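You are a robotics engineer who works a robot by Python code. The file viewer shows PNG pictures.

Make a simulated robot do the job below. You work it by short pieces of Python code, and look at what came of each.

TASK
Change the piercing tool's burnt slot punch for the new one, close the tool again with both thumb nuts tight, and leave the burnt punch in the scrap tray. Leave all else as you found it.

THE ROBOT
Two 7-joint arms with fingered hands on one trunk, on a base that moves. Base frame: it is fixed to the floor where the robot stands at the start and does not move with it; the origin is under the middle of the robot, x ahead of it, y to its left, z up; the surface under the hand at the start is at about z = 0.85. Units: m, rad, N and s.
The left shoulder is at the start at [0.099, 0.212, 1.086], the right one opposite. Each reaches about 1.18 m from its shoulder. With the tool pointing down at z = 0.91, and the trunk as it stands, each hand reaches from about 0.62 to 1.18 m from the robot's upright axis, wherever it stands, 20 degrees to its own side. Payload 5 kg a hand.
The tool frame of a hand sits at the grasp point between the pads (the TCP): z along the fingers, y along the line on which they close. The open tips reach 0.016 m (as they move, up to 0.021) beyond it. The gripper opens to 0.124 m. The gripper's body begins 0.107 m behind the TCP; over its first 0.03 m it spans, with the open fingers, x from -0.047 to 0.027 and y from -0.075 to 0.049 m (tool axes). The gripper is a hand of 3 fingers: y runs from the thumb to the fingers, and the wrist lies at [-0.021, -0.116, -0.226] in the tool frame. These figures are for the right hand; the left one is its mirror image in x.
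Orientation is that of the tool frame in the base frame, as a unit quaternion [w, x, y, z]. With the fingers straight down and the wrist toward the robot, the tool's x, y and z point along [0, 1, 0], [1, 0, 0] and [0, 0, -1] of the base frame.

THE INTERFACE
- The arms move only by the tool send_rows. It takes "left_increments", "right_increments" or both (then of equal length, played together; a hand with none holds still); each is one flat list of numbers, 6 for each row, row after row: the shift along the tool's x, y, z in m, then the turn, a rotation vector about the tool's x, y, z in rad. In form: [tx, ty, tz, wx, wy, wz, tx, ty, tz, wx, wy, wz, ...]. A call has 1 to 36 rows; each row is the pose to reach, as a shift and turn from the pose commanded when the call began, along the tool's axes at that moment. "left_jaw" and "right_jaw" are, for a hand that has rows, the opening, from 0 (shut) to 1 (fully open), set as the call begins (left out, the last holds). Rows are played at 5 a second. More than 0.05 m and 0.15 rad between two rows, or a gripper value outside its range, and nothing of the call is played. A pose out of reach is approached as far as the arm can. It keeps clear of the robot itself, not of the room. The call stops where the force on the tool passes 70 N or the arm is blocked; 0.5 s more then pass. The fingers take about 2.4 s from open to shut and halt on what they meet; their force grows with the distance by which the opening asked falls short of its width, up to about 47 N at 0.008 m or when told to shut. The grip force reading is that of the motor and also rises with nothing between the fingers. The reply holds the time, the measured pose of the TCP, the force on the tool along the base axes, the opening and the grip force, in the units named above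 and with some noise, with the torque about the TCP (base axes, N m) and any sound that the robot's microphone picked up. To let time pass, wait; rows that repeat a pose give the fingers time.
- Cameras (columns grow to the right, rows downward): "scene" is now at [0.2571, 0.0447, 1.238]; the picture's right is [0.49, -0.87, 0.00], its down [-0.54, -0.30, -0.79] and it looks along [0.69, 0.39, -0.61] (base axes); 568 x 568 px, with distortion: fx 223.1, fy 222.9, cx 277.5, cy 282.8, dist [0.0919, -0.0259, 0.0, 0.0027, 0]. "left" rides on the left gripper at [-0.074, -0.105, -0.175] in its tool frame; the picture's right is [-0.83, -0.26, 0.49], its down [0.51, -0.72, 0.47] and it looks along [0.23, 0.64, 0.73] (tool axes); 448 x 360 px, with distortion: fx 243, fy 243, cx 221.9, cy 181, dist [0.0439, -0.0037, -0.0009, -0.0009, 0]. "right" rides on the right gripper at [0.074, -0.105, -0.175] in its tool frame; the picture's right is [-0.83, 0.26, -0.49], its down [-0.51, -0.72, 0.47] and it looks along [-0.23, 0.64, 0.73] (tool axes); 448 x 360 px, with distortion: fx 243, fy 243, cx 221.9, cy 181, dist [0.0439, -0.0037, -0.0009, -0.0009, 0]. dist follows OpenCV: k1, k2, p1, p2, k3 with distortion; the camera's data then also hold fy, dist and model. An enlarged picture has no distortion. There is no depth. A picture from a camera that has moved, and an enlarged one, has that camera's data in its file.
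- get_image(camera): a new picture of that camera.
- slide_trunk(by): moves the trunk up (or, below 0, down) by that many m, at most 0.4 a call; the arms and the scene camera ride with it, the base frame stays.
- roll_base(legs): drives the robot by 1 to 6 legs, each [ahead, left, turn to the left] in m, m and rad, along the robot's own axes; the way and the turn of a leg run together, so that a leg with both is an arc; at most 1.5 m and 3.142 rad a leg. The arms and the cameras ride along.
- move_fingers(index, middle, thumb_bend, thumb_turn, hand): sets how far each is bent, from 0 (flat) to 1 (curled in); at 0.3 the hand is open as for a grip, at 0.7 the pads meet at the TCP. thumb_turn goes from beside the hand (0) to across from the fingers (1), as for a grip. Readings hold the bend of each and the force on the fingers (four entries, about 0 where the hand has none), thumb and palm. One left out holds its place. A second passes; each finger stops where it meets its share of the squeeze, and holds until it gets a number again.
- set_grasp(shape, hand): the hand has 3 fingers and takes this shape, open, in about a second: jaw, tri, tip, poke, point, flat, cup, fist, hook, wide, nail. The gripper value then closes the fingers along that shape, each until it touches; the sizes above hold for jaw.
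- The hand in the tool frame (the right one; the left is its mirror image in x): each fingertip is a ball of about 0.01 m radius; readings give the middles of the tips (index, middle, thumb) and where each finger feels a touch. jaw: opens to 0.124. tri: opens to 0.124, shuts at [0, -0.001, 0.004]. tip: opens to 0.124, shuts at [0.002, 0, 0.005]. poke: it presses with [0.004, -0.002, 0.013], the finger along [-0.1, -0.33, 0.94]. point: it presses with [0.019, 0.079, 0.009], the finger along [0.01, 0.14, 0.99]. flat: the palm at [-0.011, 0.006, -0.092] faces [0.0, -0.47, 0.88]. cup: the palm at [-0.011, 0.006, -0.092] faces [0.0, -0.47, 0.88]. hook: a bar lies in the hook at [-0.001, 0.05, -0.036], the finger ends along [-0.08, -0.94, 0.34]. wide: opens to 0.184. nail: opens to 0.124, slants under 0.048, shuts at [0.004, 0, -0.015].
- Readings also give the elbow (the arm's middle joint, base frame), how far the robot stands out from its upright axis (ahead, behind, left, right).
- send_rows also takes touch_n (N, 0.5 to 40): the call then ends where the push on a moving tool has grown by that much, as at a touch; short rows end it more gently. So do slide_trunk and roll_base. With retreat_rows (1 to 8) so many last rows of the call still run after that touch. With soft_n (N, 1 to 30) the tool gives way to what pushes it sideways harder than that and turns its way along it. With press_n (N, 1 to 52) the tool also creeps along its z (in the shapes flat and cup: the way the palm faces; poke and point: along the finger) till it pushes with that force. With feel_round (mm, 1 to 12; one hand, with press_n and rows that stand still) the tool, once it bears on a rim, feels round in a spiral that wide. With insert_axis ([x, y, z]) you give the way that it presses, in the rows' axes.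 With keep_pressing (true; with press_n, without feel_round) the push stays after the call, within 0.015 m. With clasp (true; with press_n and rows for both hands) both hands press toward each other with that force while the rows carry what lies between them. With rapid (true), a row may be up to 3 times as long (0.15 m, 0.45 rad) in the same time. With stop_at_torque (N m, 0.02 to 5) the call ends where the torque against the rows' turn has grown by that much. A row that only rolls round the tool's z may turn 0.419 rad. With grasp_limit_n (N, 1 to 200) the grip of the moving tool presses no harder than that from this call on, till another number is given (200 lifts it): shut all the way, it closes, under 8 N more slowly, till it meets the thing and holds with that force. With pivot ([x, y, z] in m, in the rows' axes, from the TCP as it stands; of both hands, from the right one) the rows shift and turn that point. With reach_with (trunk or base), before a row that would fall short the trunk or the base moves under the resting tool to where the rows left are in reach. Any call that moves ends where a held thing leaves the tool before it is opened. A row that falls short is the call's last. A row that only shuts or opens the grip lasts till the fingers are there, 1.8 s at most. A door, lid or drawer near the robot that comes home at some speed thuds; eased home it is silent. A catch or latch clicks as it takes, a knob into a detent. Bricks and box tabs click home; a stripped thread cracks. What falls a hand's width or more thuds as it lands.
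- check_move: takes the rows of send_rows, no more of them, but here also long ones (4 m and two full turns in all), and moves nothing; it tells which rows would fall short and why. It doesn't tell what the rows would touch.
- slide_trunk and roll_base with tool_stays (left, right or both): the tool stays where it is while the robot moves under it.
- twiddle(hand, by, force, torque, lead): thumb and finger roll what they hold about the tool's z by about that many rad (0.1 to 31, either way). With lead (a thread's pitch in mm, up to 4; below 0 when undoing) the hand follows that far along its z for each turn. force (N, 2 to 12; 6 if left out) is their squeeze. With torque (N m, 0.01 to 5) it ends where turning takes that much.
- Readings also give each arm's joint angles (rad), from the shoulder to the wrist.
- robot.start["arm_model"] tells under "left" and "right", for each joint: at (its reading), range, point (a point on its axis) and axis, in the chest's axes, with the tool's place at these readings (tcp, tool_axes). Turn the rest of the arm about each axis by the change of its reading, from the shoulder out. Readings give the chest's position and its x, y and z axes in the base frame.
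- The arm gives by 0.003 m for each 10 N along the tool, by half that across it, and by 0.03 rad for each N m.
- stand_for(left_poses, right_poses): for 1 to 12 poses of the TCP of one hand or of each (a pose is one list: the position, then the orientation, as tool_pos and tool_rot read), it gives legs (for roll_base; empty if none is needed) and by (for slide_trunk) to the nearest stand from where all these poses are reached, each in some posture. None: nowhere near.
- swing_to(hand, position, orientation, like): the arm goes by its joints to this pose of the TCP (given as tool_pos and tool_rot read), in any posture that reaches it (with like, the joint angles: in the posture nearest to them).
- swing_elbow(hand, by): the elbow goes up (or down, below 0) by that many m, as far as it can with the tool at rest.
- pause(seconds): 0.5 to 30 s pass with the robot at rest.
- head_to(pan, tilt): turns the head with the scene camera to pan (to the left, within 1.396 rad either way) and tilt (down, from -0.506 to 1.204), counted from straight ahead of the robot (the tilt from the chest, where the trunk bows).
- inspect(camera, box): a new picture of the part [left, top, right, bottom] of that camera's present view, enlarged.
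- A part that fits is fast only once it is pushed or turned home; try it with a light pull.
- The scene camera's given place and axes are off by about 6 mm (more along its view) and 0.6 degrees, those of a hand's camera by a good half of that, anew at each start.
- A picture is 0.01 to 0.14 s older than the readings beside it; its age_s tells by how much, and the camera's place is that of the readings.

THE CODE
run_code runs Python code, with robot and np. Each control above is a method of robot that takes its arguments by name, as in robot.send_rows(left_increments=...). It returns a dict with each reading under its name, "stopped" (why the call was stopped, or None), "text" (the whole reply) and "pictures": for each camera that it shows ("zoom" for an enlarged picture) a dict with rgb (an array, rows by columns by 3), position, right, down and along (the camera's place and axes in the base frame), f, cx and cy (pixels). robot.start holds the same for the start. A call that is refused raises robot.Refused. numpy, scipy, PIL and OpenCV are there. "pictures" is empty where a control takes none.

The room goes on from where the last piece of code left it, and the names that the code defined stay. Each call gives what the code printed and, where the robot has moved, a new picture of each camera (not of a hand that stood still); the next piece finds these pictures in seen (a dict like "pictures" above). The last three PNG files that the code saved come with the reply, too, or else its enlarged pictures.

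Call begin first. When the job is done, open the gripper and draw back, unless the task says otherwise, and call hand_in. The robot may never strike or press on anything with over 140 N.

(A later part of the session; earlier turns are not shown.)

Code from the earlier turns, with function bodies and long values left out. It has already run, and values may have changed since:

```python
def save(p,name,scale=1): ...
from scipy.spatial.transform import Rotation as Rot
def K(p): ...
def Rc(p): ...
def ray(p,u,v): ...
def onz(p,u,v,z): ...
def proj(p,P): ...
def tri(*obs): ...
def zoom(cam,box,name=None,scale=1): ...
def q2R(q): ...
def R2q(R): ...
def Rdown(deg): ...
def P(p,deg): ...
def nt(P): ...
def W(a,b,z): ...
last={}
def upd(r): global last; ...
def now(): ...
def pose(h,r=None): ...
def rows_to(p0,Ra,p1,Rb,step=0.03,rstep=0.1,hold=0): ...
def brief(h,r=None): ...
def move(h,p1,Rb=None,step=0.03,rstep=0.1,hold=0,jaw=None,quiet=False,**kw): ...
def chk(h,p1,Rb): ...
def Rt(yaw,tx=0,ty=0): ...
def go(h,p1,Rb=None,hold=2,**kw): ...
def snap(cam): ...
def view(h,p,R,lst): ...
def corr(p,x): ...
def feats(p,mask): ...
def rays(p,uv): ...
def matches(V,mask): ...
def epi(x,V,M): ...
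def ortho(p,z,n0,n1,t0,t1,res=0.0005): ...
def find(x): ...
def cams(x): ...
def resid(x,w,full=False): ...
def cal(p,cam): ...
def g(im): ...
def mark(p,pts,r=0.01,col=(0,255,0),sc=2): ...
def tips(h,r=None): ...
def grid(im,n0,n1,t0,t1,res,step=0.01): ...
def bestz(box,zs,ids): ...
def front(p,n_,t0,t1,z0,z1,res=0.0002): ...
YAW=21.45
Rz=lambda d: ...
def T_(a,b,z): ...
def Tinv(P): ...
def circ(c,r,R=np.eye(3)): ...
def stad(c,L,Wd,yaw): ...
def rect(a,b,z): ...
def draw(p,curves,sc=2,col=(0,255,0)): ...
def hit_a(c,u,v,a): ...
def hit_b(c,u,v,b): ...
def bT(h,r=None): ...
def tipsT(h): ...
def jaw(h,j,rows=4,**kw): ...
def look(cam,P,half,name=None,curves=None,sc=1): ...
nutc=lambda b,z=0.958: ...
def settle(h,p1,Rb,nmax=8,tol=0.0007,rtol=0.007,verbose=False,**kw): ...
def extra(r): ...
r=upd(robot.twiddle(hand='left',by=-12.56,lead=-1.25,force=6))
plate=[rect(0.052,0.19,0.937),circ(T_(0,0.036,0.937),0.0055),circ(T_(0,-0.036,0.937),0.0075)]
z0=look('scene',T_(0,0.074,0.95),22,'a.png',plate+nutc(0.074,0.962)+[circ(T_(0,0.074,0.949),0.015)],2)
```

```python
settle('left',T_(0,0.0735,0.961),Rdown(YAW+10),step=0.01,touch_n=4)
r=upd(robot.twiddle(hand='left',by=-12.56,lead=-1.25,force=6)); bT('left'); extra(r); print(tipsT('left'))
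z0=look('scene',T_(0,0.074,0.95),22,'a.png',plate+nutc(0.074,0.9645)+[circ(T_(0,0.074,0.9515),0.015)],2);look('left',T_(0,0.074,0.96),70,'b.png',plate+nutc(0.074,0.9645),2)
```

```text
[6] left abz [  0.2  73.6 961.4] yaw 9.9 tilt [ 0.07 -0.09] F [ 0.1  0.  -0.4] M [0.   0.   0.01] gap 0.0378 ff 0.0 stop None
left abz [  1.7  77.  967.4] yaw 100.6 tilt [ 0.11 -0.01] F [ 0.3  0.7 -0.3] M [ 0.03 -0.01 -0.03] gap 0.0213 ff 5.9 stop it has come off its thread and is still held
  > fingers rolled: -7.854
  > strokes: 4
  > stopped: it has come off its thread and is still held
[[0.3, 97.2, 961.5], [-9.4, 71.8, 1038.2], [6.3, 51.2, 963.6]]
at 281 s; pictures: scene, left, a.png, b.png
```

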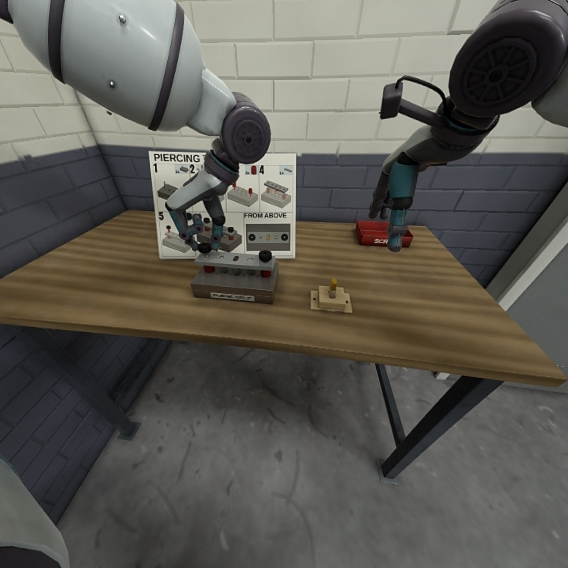

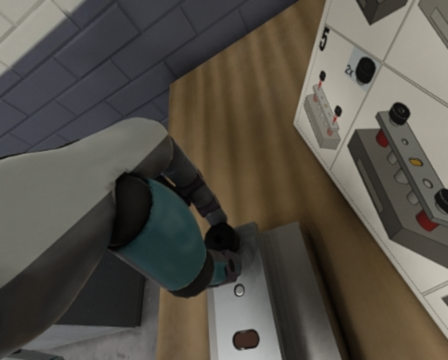

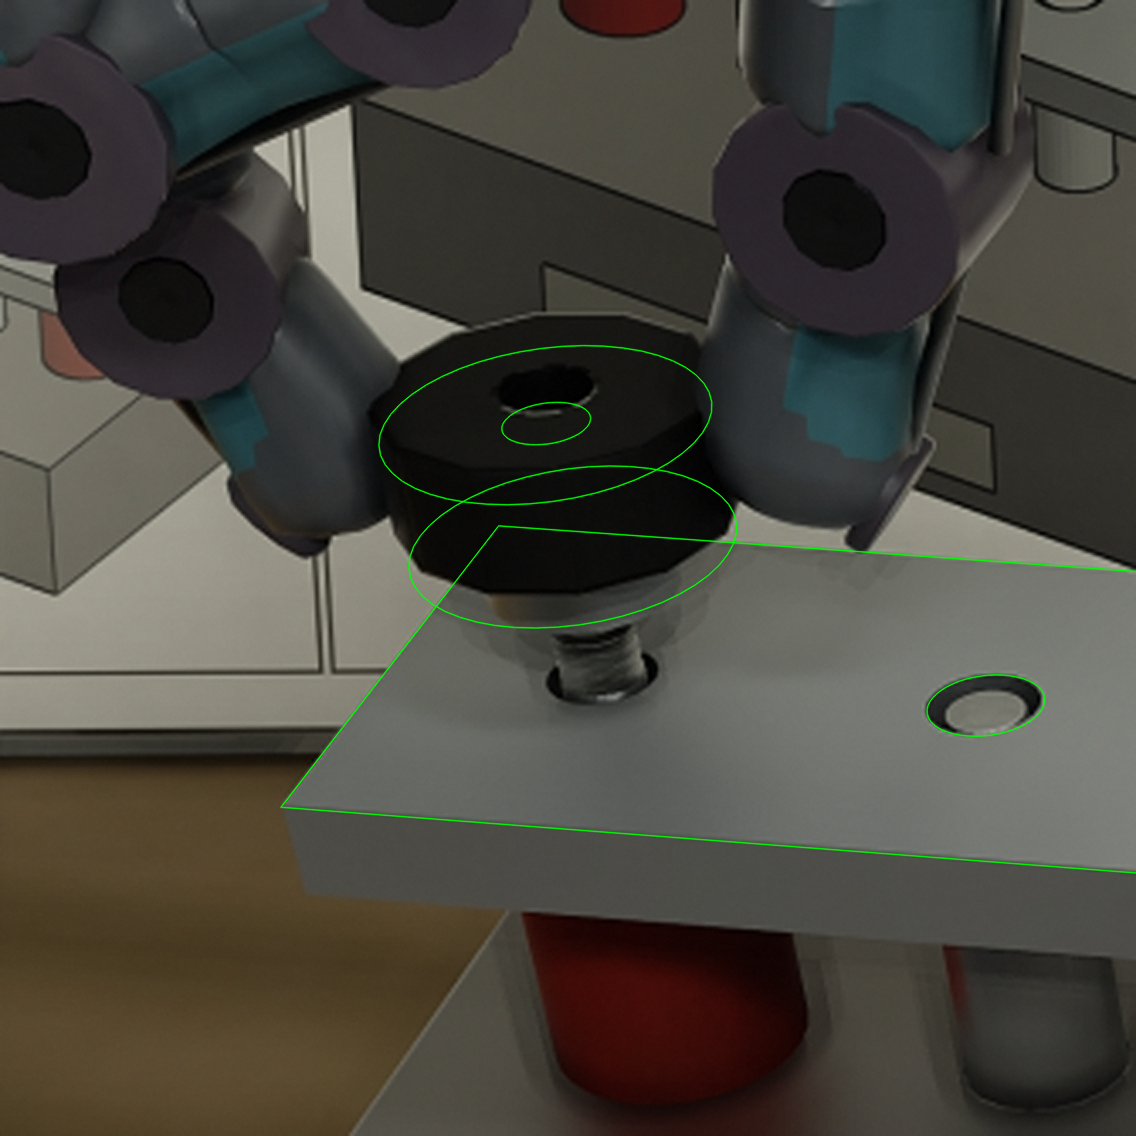

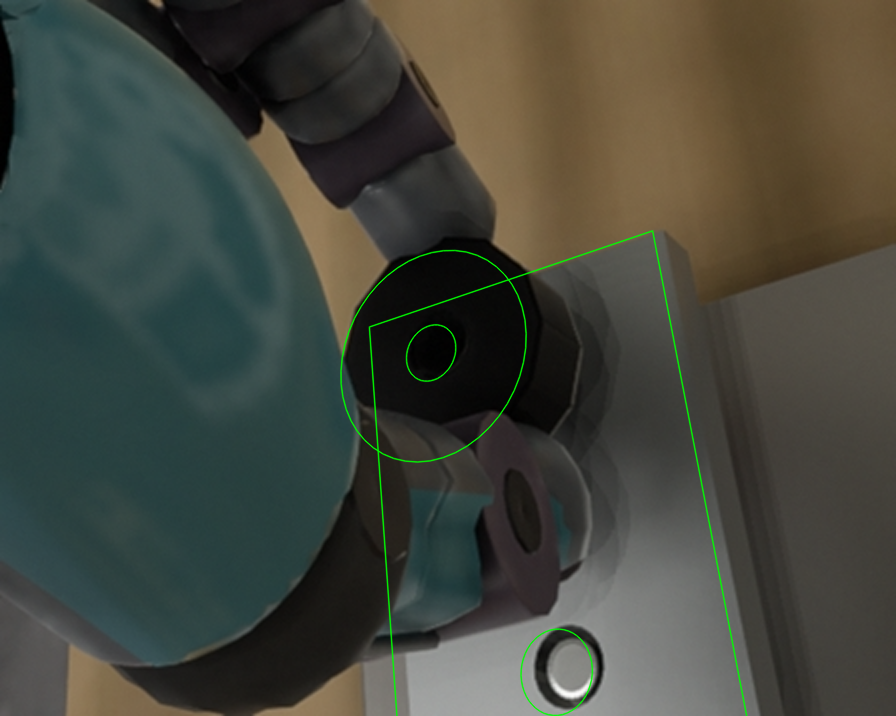

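```python
now(); p0,Ra=pose('left'); print(last['left_joint angles'],nt(last['left_elbow']),last['left_fingertips'],last.get('left_touch'))
r=move('left',p0+[0,0,0.03],step=0.004,hold=2,touch_n=6,quiet=True); bT('left'); extra(r); print(tipsT('left'))
z0=look('scene',T_(0,0.074,0.965),22,'a.png',plate,2);look('left',pose('left')[0],70,'b.png',plate,2)
```

```text
[0.185, 2.424, 0.302, 2.011, 1.957, -1.641, 2.782] [0.4541 0.3785 1.3994] [[-0.0023, 0.0189, 0.0051], [0.012, -0.004, -0.0687], [0.0005, -0.0248, 0.003]] [[-0.0015, 0.0137, 0.0046], None, [-0.0017, -0.0178, 0.0031]]
left abz [  2.6  76.6 997. ] yaw 100.6 tilt [ 0.1  -0.12] F [-0.4  0.1 -0.8] M [0.02 0.   0.01] gap 0.0218 ff 24.9 stop None
[[1.4, 95.6, 991.9], [-8.4, 71.1, 1068.2], [6.7, 52.1, 994.1]]
at 284 s; pictures: scene, left, a.png, b.png
```

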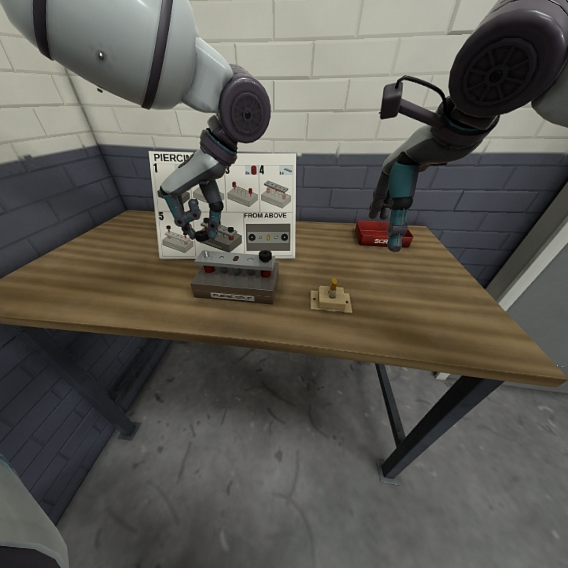

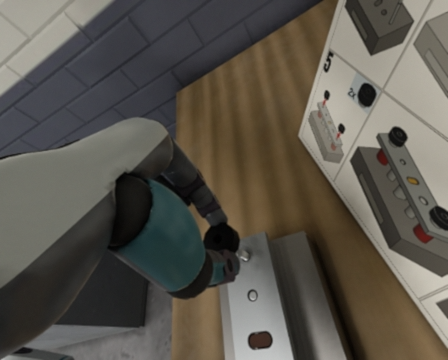

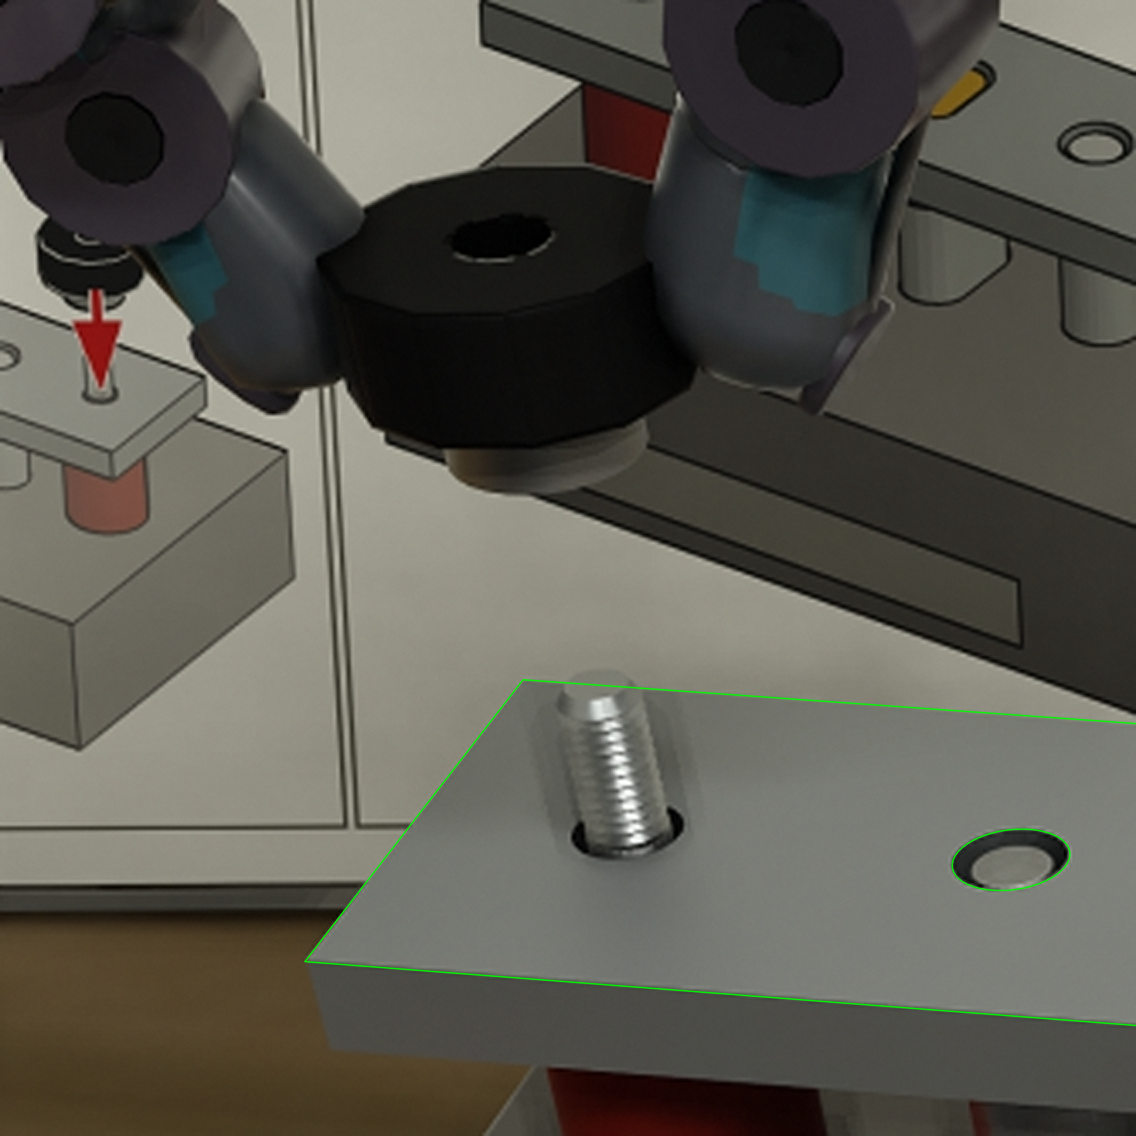

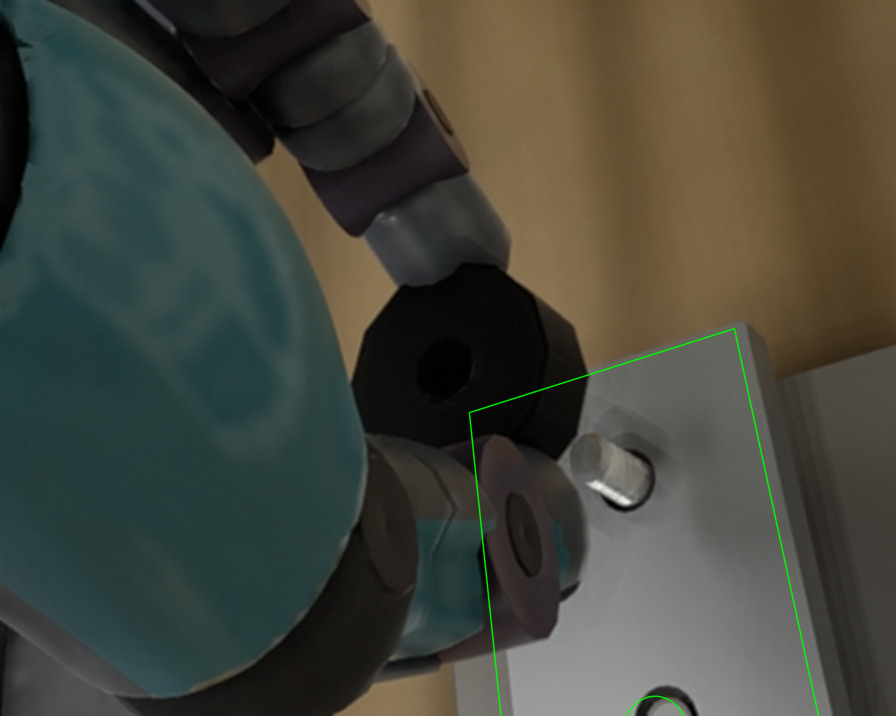

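```python
r=go('left',T_(0,0.12,1.0),Rdown(YAW+20),step=0.015,rstep=0.08,grasp_limit_n=12,quiet=True); bT('left'); extra(r); print(nt(r['left_elbow']))
r=go('left',T_(-0.01,0.19,0.97),Rdown(YAW+20),step=0.015,quiet=True); bT('left'); extra(r); print(nt(r['left_elbow']))
r=go('left',T_(-0.01,0.19,0.89),Rdown(YAW+20),step=0.012,quiet=True); bT('left'); extra(r); print(nt(r['left_elbow']),r['left_joint angles'])
z0=look('scene',pose('left')[0],25,'a.png');look('left',pose('left')[0],70,'b.png')
```

```text
left abz [  -1.5  119.8 1001.3] yaw 20.1 tilt [0.08 0.08] F [-0.   0.1 -0.9] M [-0.   -0.03  0.01] gap 0.0218 ff 12.3 stop None
[0.3316 0.5741 1.2622]
left abz [ -7.9 190.6 969.4] yaw 19.8 tilt [-0.   -0.16] F [-0.1  0.4 -0.8] M [-0.02 -0.01  0.  ] gap 0.0217 ff 11.7 stop None
[0.2682 0.5944 1.2617]
left abz [-10.9 189.5 890.8] yaw 19.8 tilt [-0.08 -0.08] F [-0.4  0.1 -0.8] M [ 0.04 -0.03  0.  ] gap 0.0205 ff 12.4 stop None
[0.2903 0.5978 1.2385] [1.103, 1.957, -0.593, 2.34, 1.08, -1.147, 1.513]
at 293 s; pictures: scene, left, a.png, b.png
```

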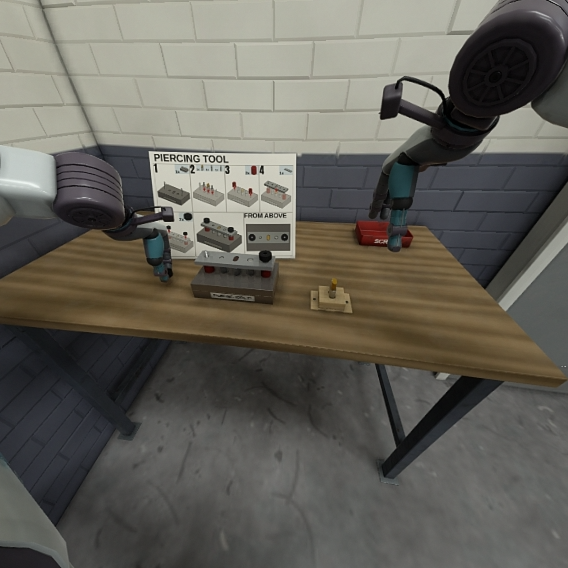

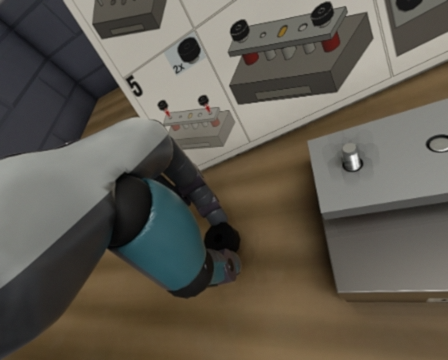

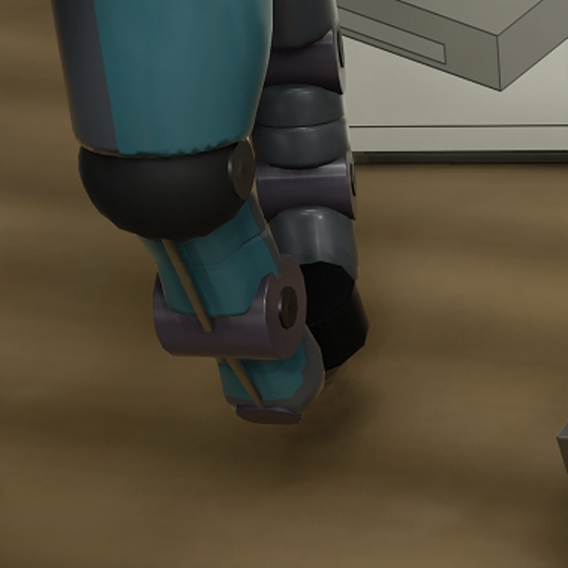

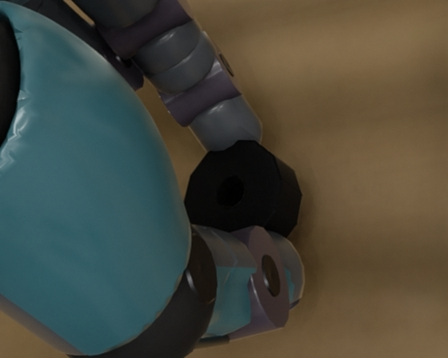

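```python
now(); p0,Ra=pose('left')
r=move('left',p0+[0,0,-0.026],step=0.0012,touch_n=2.5,quiet=True); bT('left'); extra(r); now(); bT('left'); print(tipsT('left'),last['left_finger forces'])
z0=look('scene',pose('left')[0],25,'a.png');look('left',pose('left')[0],70,'b.png')
```

```text
left abz [-10.4 189.4 871.3] yaw 20.1 tilt [0. 0.] F [-0.3 -0.1 -0.1] M [0.02 0.01 0.01] gap 0.0205 ff 11.5 stop stopped in row 18 (left hand): the force on the tool changed by as much as was asked; the commanded pose now lies on the row's line, as far along as the tool got
  > stopped in row 18 (left hand): the force on the tool changed by as much as was asked; the commanded pose now lies on the row's line, as far along as the tool got
left abz [-10.4 189.4 871.3] yaw 20.1 tilt [0. 0.] F [0.7 0.  0.5] M [ 0.04 -0.01  0.02] gap 0.0205 ff 11.5 stop None
[[9.7, 195.1, 864.8], [-17.7, 199.2, 942.5], [-33.8, 181.1, 867.3]] [12.0, 0.0, 0.0, 0.0, 11.8, 0.0]
at 298 s; pictures: scene, left, a.png, b.png
```

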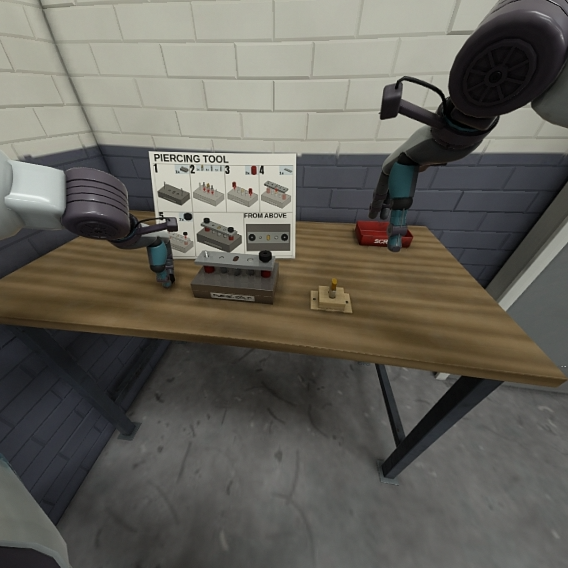

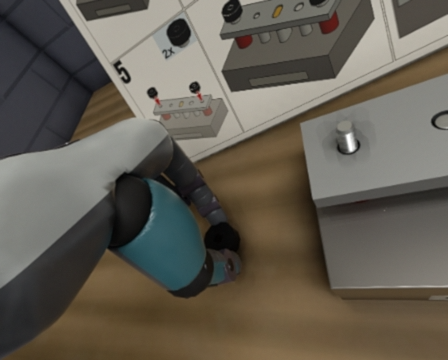

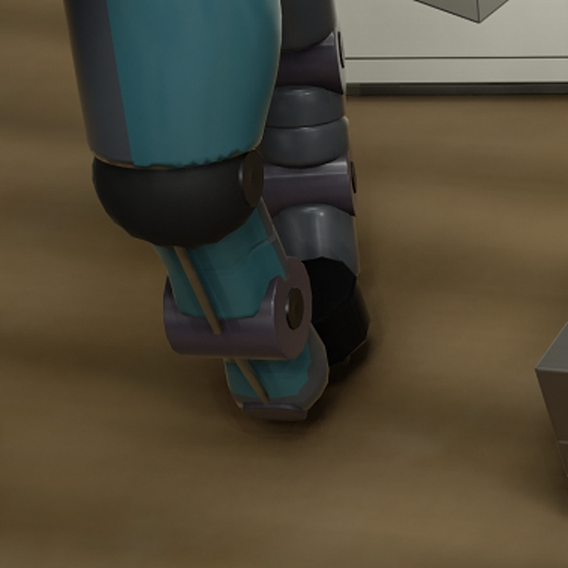

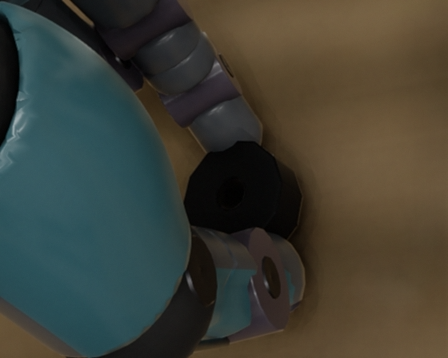

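```python
parkL=pose('left')
jaw('left',0.38,6)
p0,Ra=pose('left'); r=go('left',p0+[0,0,0.05],step=0.01,quiet=True); bT('left')
zn1=look('left',T_(-0.012,0.188,0.872),60,'b.png',[circ(T_(-0.012,0.188,0.872),0.015)],2)
r=go('left',T_(-0.01,0.19,1.0),step=0.02,quiet=True)
r=go('right',W(0.70,-0.36,1.04),Rdown(YAW),quiet=True); bT('right')
r=go('left',T_(0,-0.074,1.0),Rdown(YAW+10),step=0.025,quiet=True); bT('left'); print(nt(r['left_elbow']),r['left_joint angles'])
settle('left',T_(0,-0.074,0.9575),Rdown(YAW+10),step=0.01,touch_n=4); print(tipsT('left'))
z0=look('scene',T_(0,0.05,0.92),70,'a.png');look('left',T_(0,-0.074,0.96),70,'c.png',plate+nutc(-0.074),2)
```

```text
left abz [-10.4 189.4 871.1] yaw 20.1 tilt [0. 0.] F [0.1 0.1 0.2] M [0.   0.01 0.  ] gap 0.0469 ff 0.1 stop None
   tips [[21.1, 201.1, 866.5], [-18.3, 200.0, 928.1], [-43.7, 177.8, 867.3]] [0.0, 0.0, 0.1, 0.1, 0.1, 0.0]
left abz [-11.  190.3 919. ] yaw 20.1 tilt [0. 0.] F [0.3 0.  0.2] M [ 0.01 -0.02  0.02] gap 0.0469 ff 0.1 stop None
right abz [  -7.2 -475.6 1040.9] yaw -0.3 tilt [0. 0.] F [ 0.   0.  -0.3] M [-0.04  0.01  0.01] gap 0.1237 ff 0.0 stop None
left abz [  -2.3  -73.1 1000. ] yaw 10.1 tilt [ 0.16 -0.02] F [-0.3 -0.   0.1] M [-0.04  0.03  0.01] gap 0.0469 ff 0.1 stop None
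[0.4262 0.4264 1.3881] [0.29, 2.323, 0.478, 2.269, 1.438, -1.166, 1.731]
[3] left abz [ -0.2 -73.4 957.4] yaw 9.9 tilt [-0.32  0.03] F [ 0.4 -0.1 -0.7] M [-0.01  0.03  0.  ] gap 0.0469 ff 0.0 stop None
[[32.8, -67.5, 952.6], [-5.8, -61.7, 1014.4], [-35.1, -79.0, 953.8]]
at 317 s; pictures: scene, right, left, b.png, a.png, c.png
```

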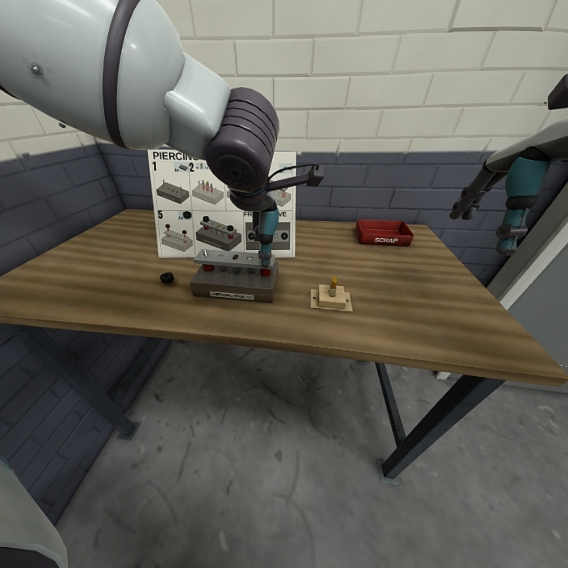

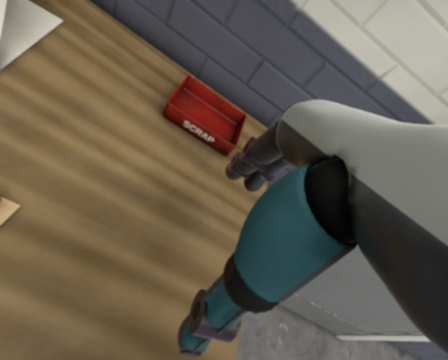

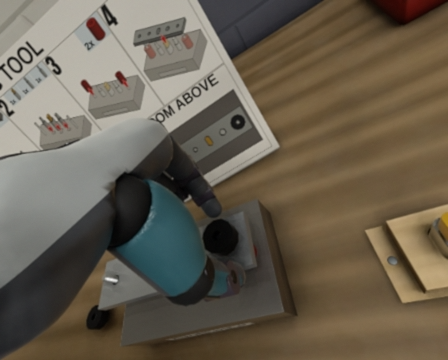

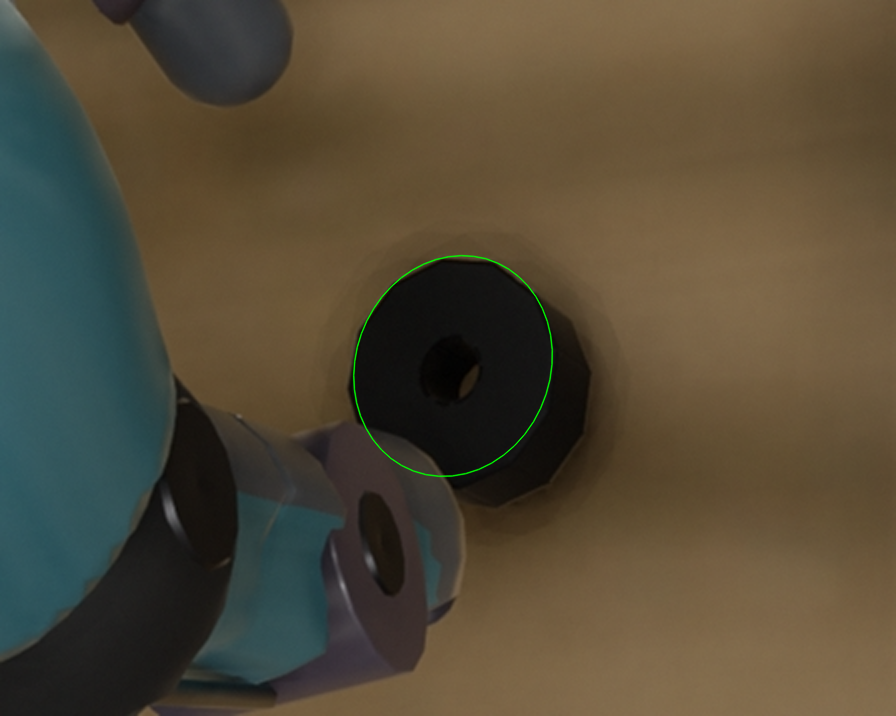

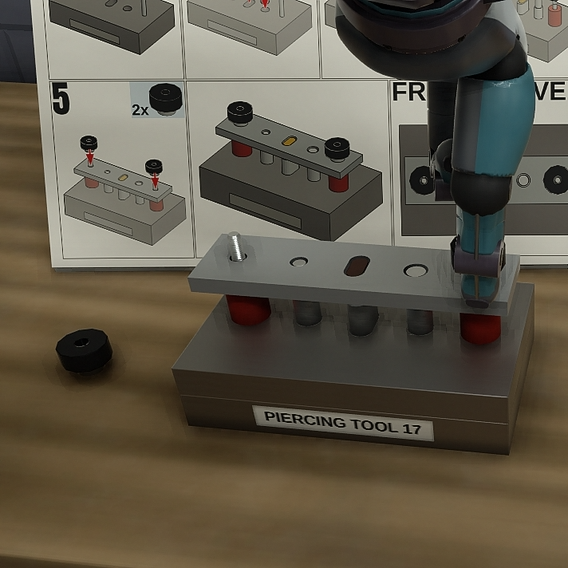

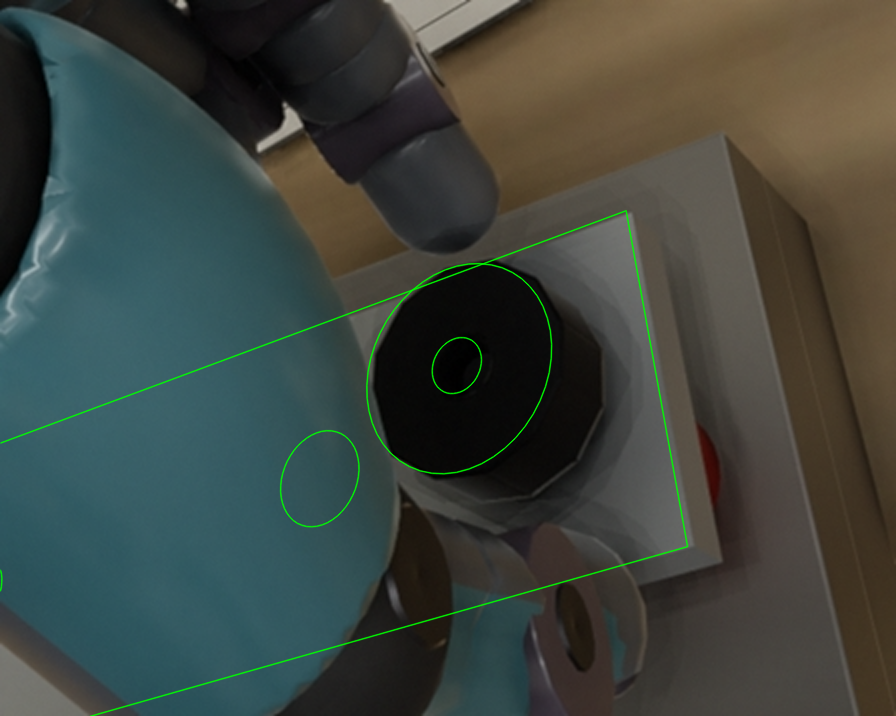

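```python
r=upd(robot.twiddle(hand='left',by=-12.56,lead=-1.25,force=8)); bT('left'); extra(r); print(tipsT('left'),r['left_joint angles'])
z0=look('scene',T_(0,-0.074,0.95),22,'a.png',plate+nutc(-0.074,0.9605)+[circ(T_(0,-0.074,0.9475),0.015)],2);look('left',T_(0,-0.074,0.96),70,'b.png',plate+nutc(-0.074,0.9605),2)
```

```text
left abz [  2.3 -73.  960.7] yaw 9.6 tilt [ 0.33 -0.77] F [-0.1  0.5 -0.2] M [ 0.04  0.01 -0.01] gap 0.033 ff 0.0 stop None
  > fingers rolled: -12.566
  > strokes: 5
[[29.1, -69.7, 955.1], [-4.8, -60.2, 1016.7], [-26.3, -77.1, 956.7]] [0.211, 2.286, 0.48, 2.295, 1.33, -1.155, 1.796]
at 383 s; pictures: scene, left, a.png, b.png
```

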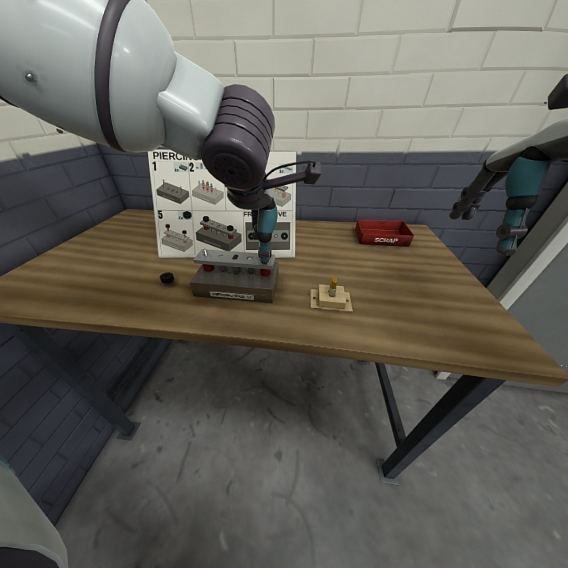

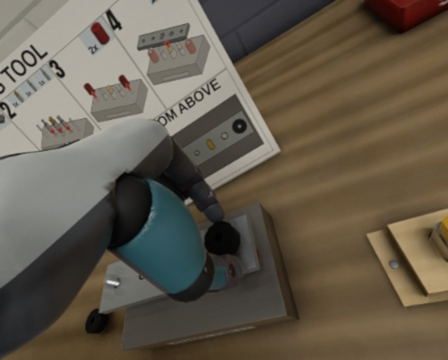

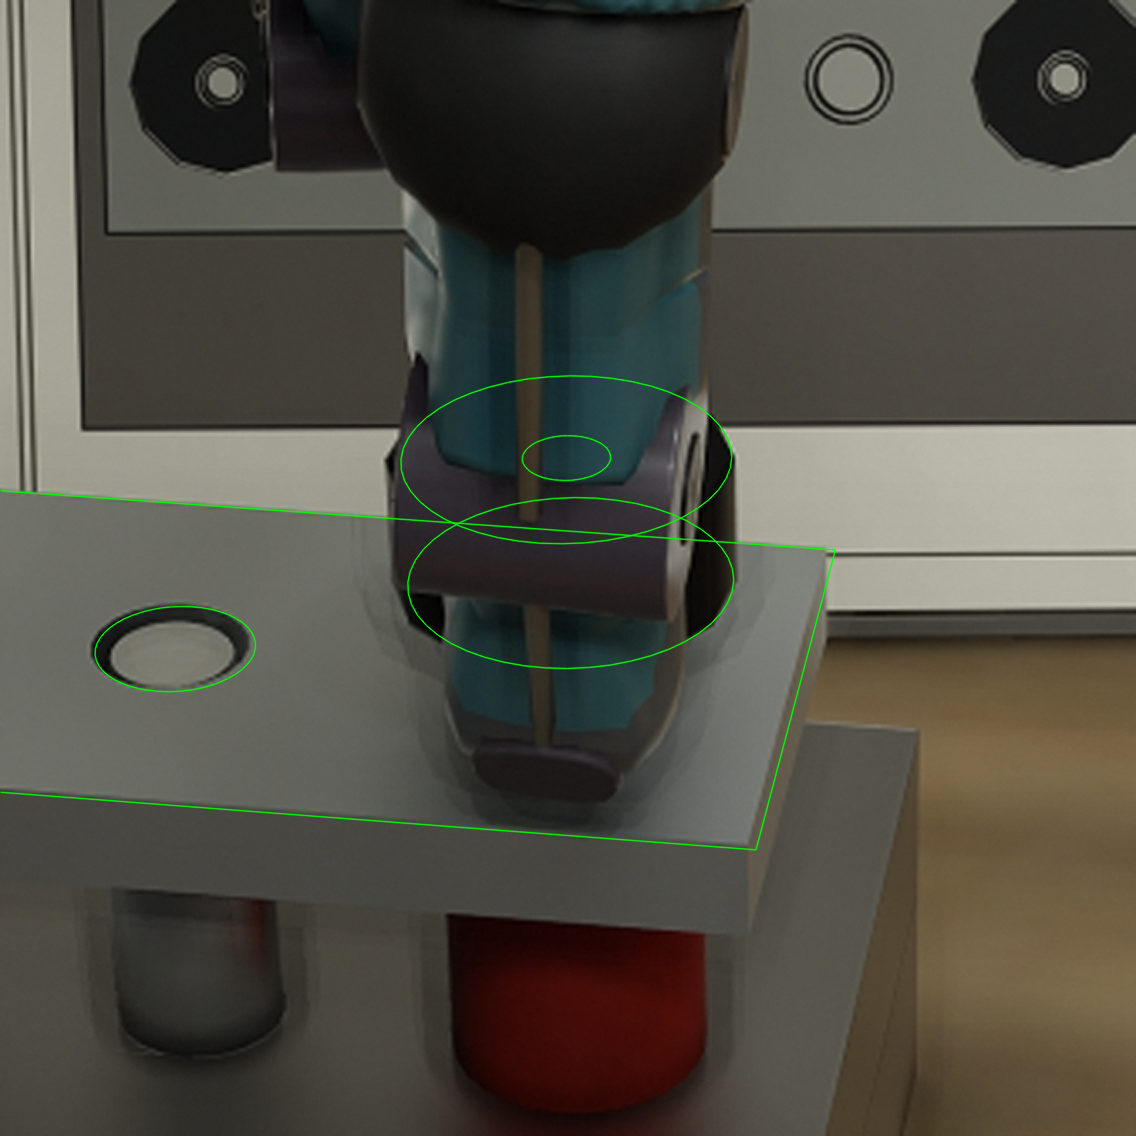

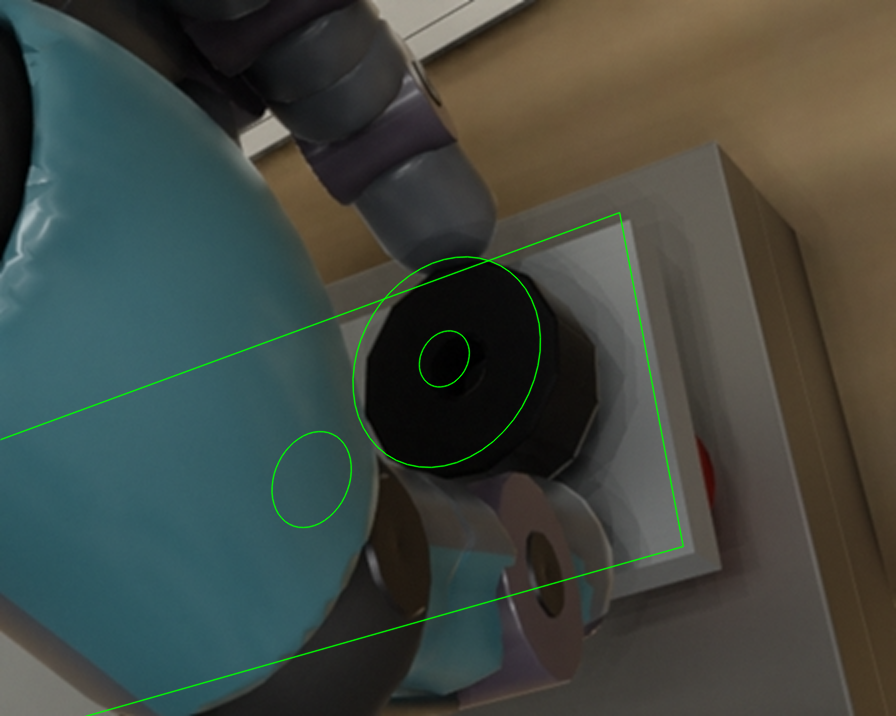

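```python
jaw('left',0.36,3)
settle('left',T_(0,-0.074,0.9595),Rdown(YAW+10),step=0.01,touch_n=4)
r=upd(robot.twiddle(hand='left',by=-18,lead=-1.25,force=7)); bT('left'); extra(r); print(tipsT('left'),r['left_joint angles'])
z0=look('scene',T_(0,-0.074,0.95),22,'a.png',plate,2);look('left',T_(0,-0.074,0.96),70,'b.png',plate,2)
```

```text
left abz [  2.3 -73.  960.7] yaw 9.6 tilt [ 0.33 -0.77] F [ 0.  -0.2  0.3] M [ 0.01 -0.01 -0.02] gap 0.0454 ff 0.1 stop None
   tips [[33.8, -68.6, 955.7], [-4.2, -59.5, 1017.6], [-30.4, -78.4, 956.1]] [0.1, 0.1, 0.1, 0.0, 0.1, 0.1]
[4] left abz [ -0.4 -73.9 959.6] yaw 9.9 tilt [-0.16  0.02] F [-0.  -0.2  0.4] M [-0.04 -0.01  0.02] gap 0.0454 ff 0.0 stop None
left abz [  2.7 -74.4 965.4] yaw -45.7 tilt [-0.74 -0.38] F [0.2 0.5 0.1] M [ 0.01 -0.    0.01] gap 0.0399 ff 0.0 stop None
  > fingers rolled: -11.624
  > strokes: 6
[[22.3, -95.9, 960.5], [9.3, -61.8, 1022.2], [-19.0, -52.3, 961.4]] [0.251, 2.012, 0.454, 2.187, 1.651, -0.766, 0.487]
at 464 s; pictures: scene, left, a.png, b.png
```

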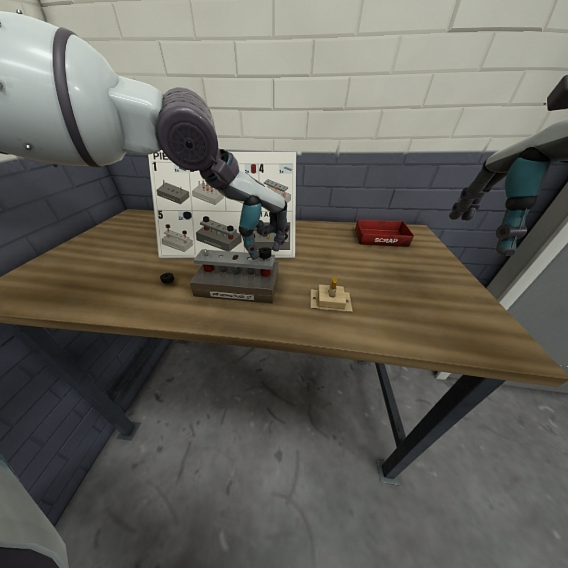

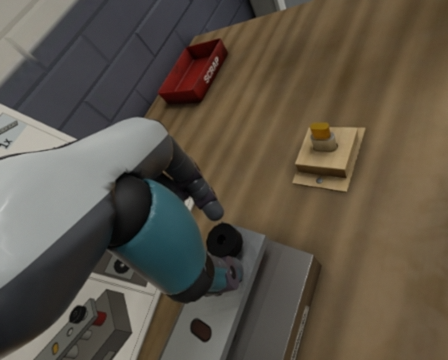

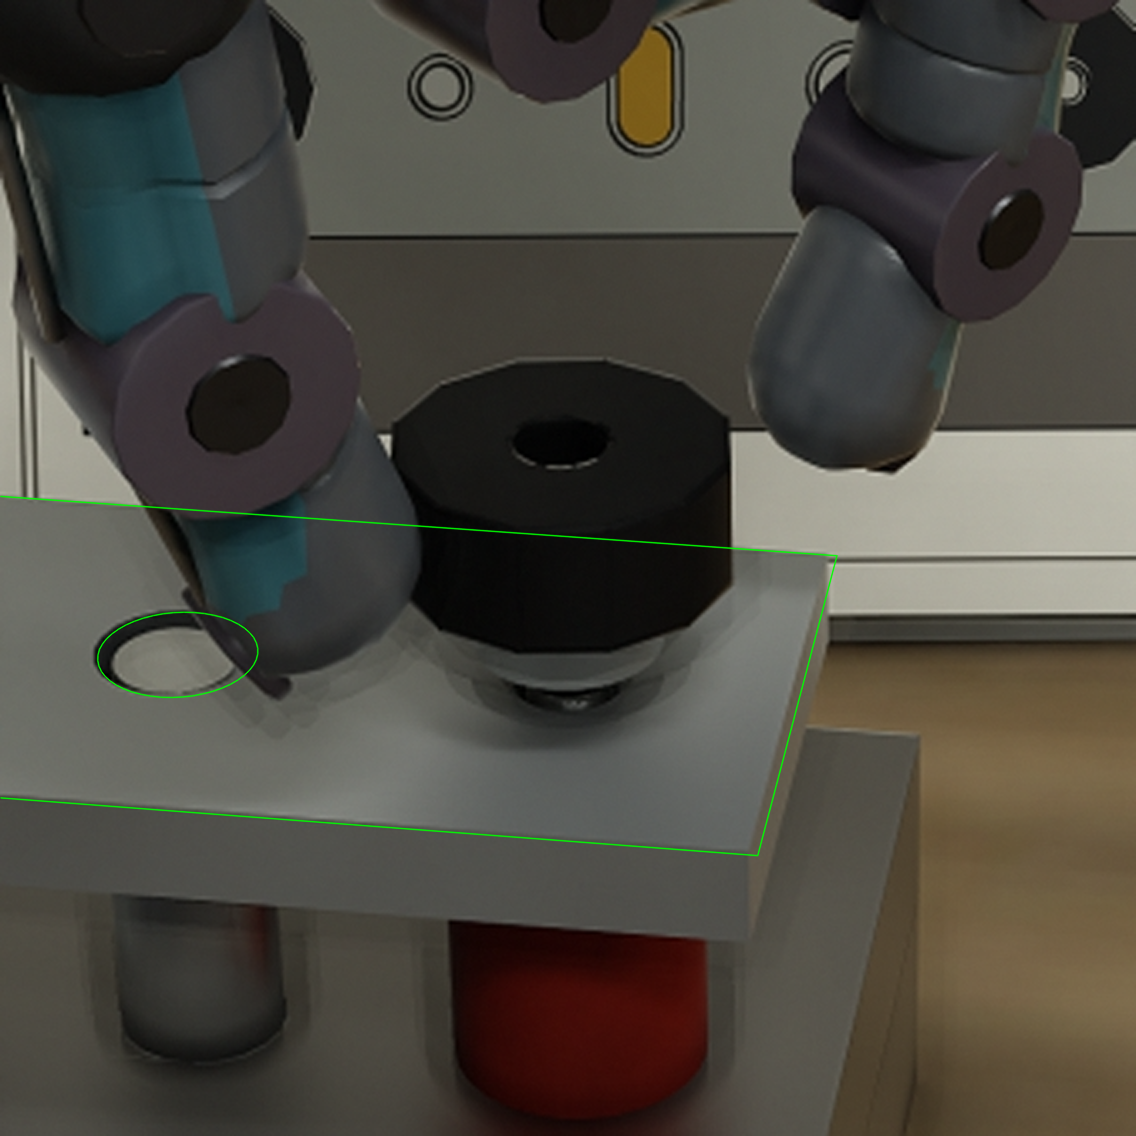

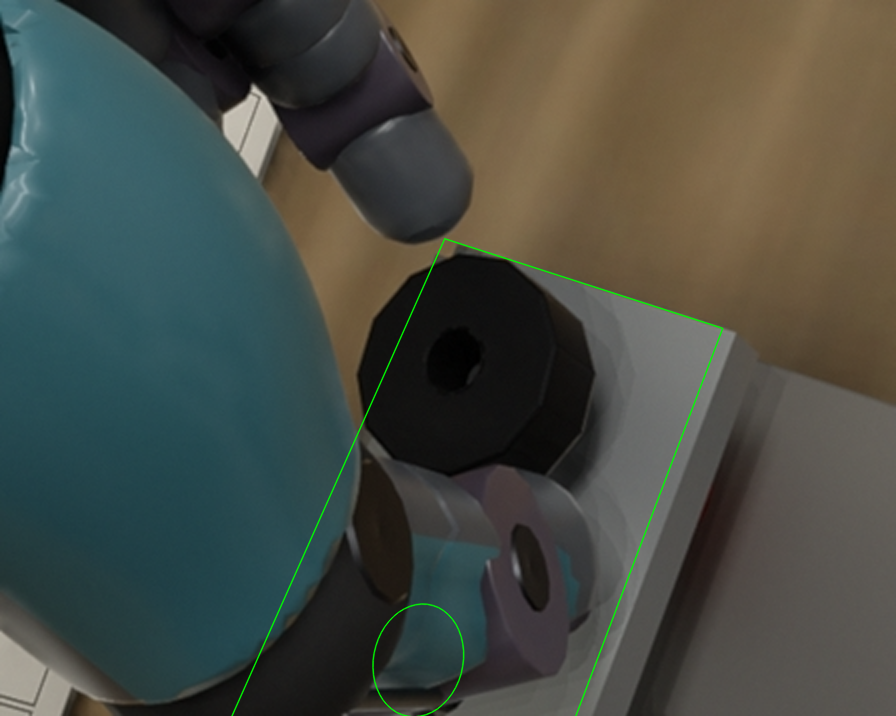

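```python
print(hit_a(z0,562/2-.25,443/2-.25,0), nt(last['left_elbow']))
settle('left',T_(0,-0.0738,0.962),Rdown(YAW-20),step=0.01,touch_n=4)
r=upd(robot.twiddle(hand='left',by=-9,lead=-1.25,force=7)); bT('left'); extra(r); print(tipsT('left'),r['left_joint angles'])
z0=look('scene',T_(0,-0.074,0.95),22,'a.png',plate,2);look('left',T_(0,-0.074,0.96),70,'b.png',plate,2)
```

```text
[ 0.     -0.0735  0.9626] [0.4267 0.5198 1.268 ]
[2] left abz [  0.4 -74.1 962.1] yaw -19.8 tilt [-0.11 -0.3 ] F [ 0.3  0.2 -0.1] M [-0.05 -0.01 -0.03] gap 0.0399 ff 0.0 stop None
left abz [ -0.  -73.5 969.2] yaw 80.5 tilt [0.5 0.1] F [ 0.  -0.2 -0.7] M [-0.   -0.01  0.  ] gap 0.0216 ff 6.9 stop it has come off its thread and is still held
  > fingers rolled: -4.887
  > strokes: 3
  > stopped: it has come off its thread and is still held
[[5.6, -52.2, 962.9], [-13.2, -74.6, 1039.7], [-3.6, -97.3, 964.7]] [-0.045, 2.501, 0.693, 2.005, 1.868, -1.714, 2.745]
at 489 s; pictures: scene, left, a.png, b.png
```

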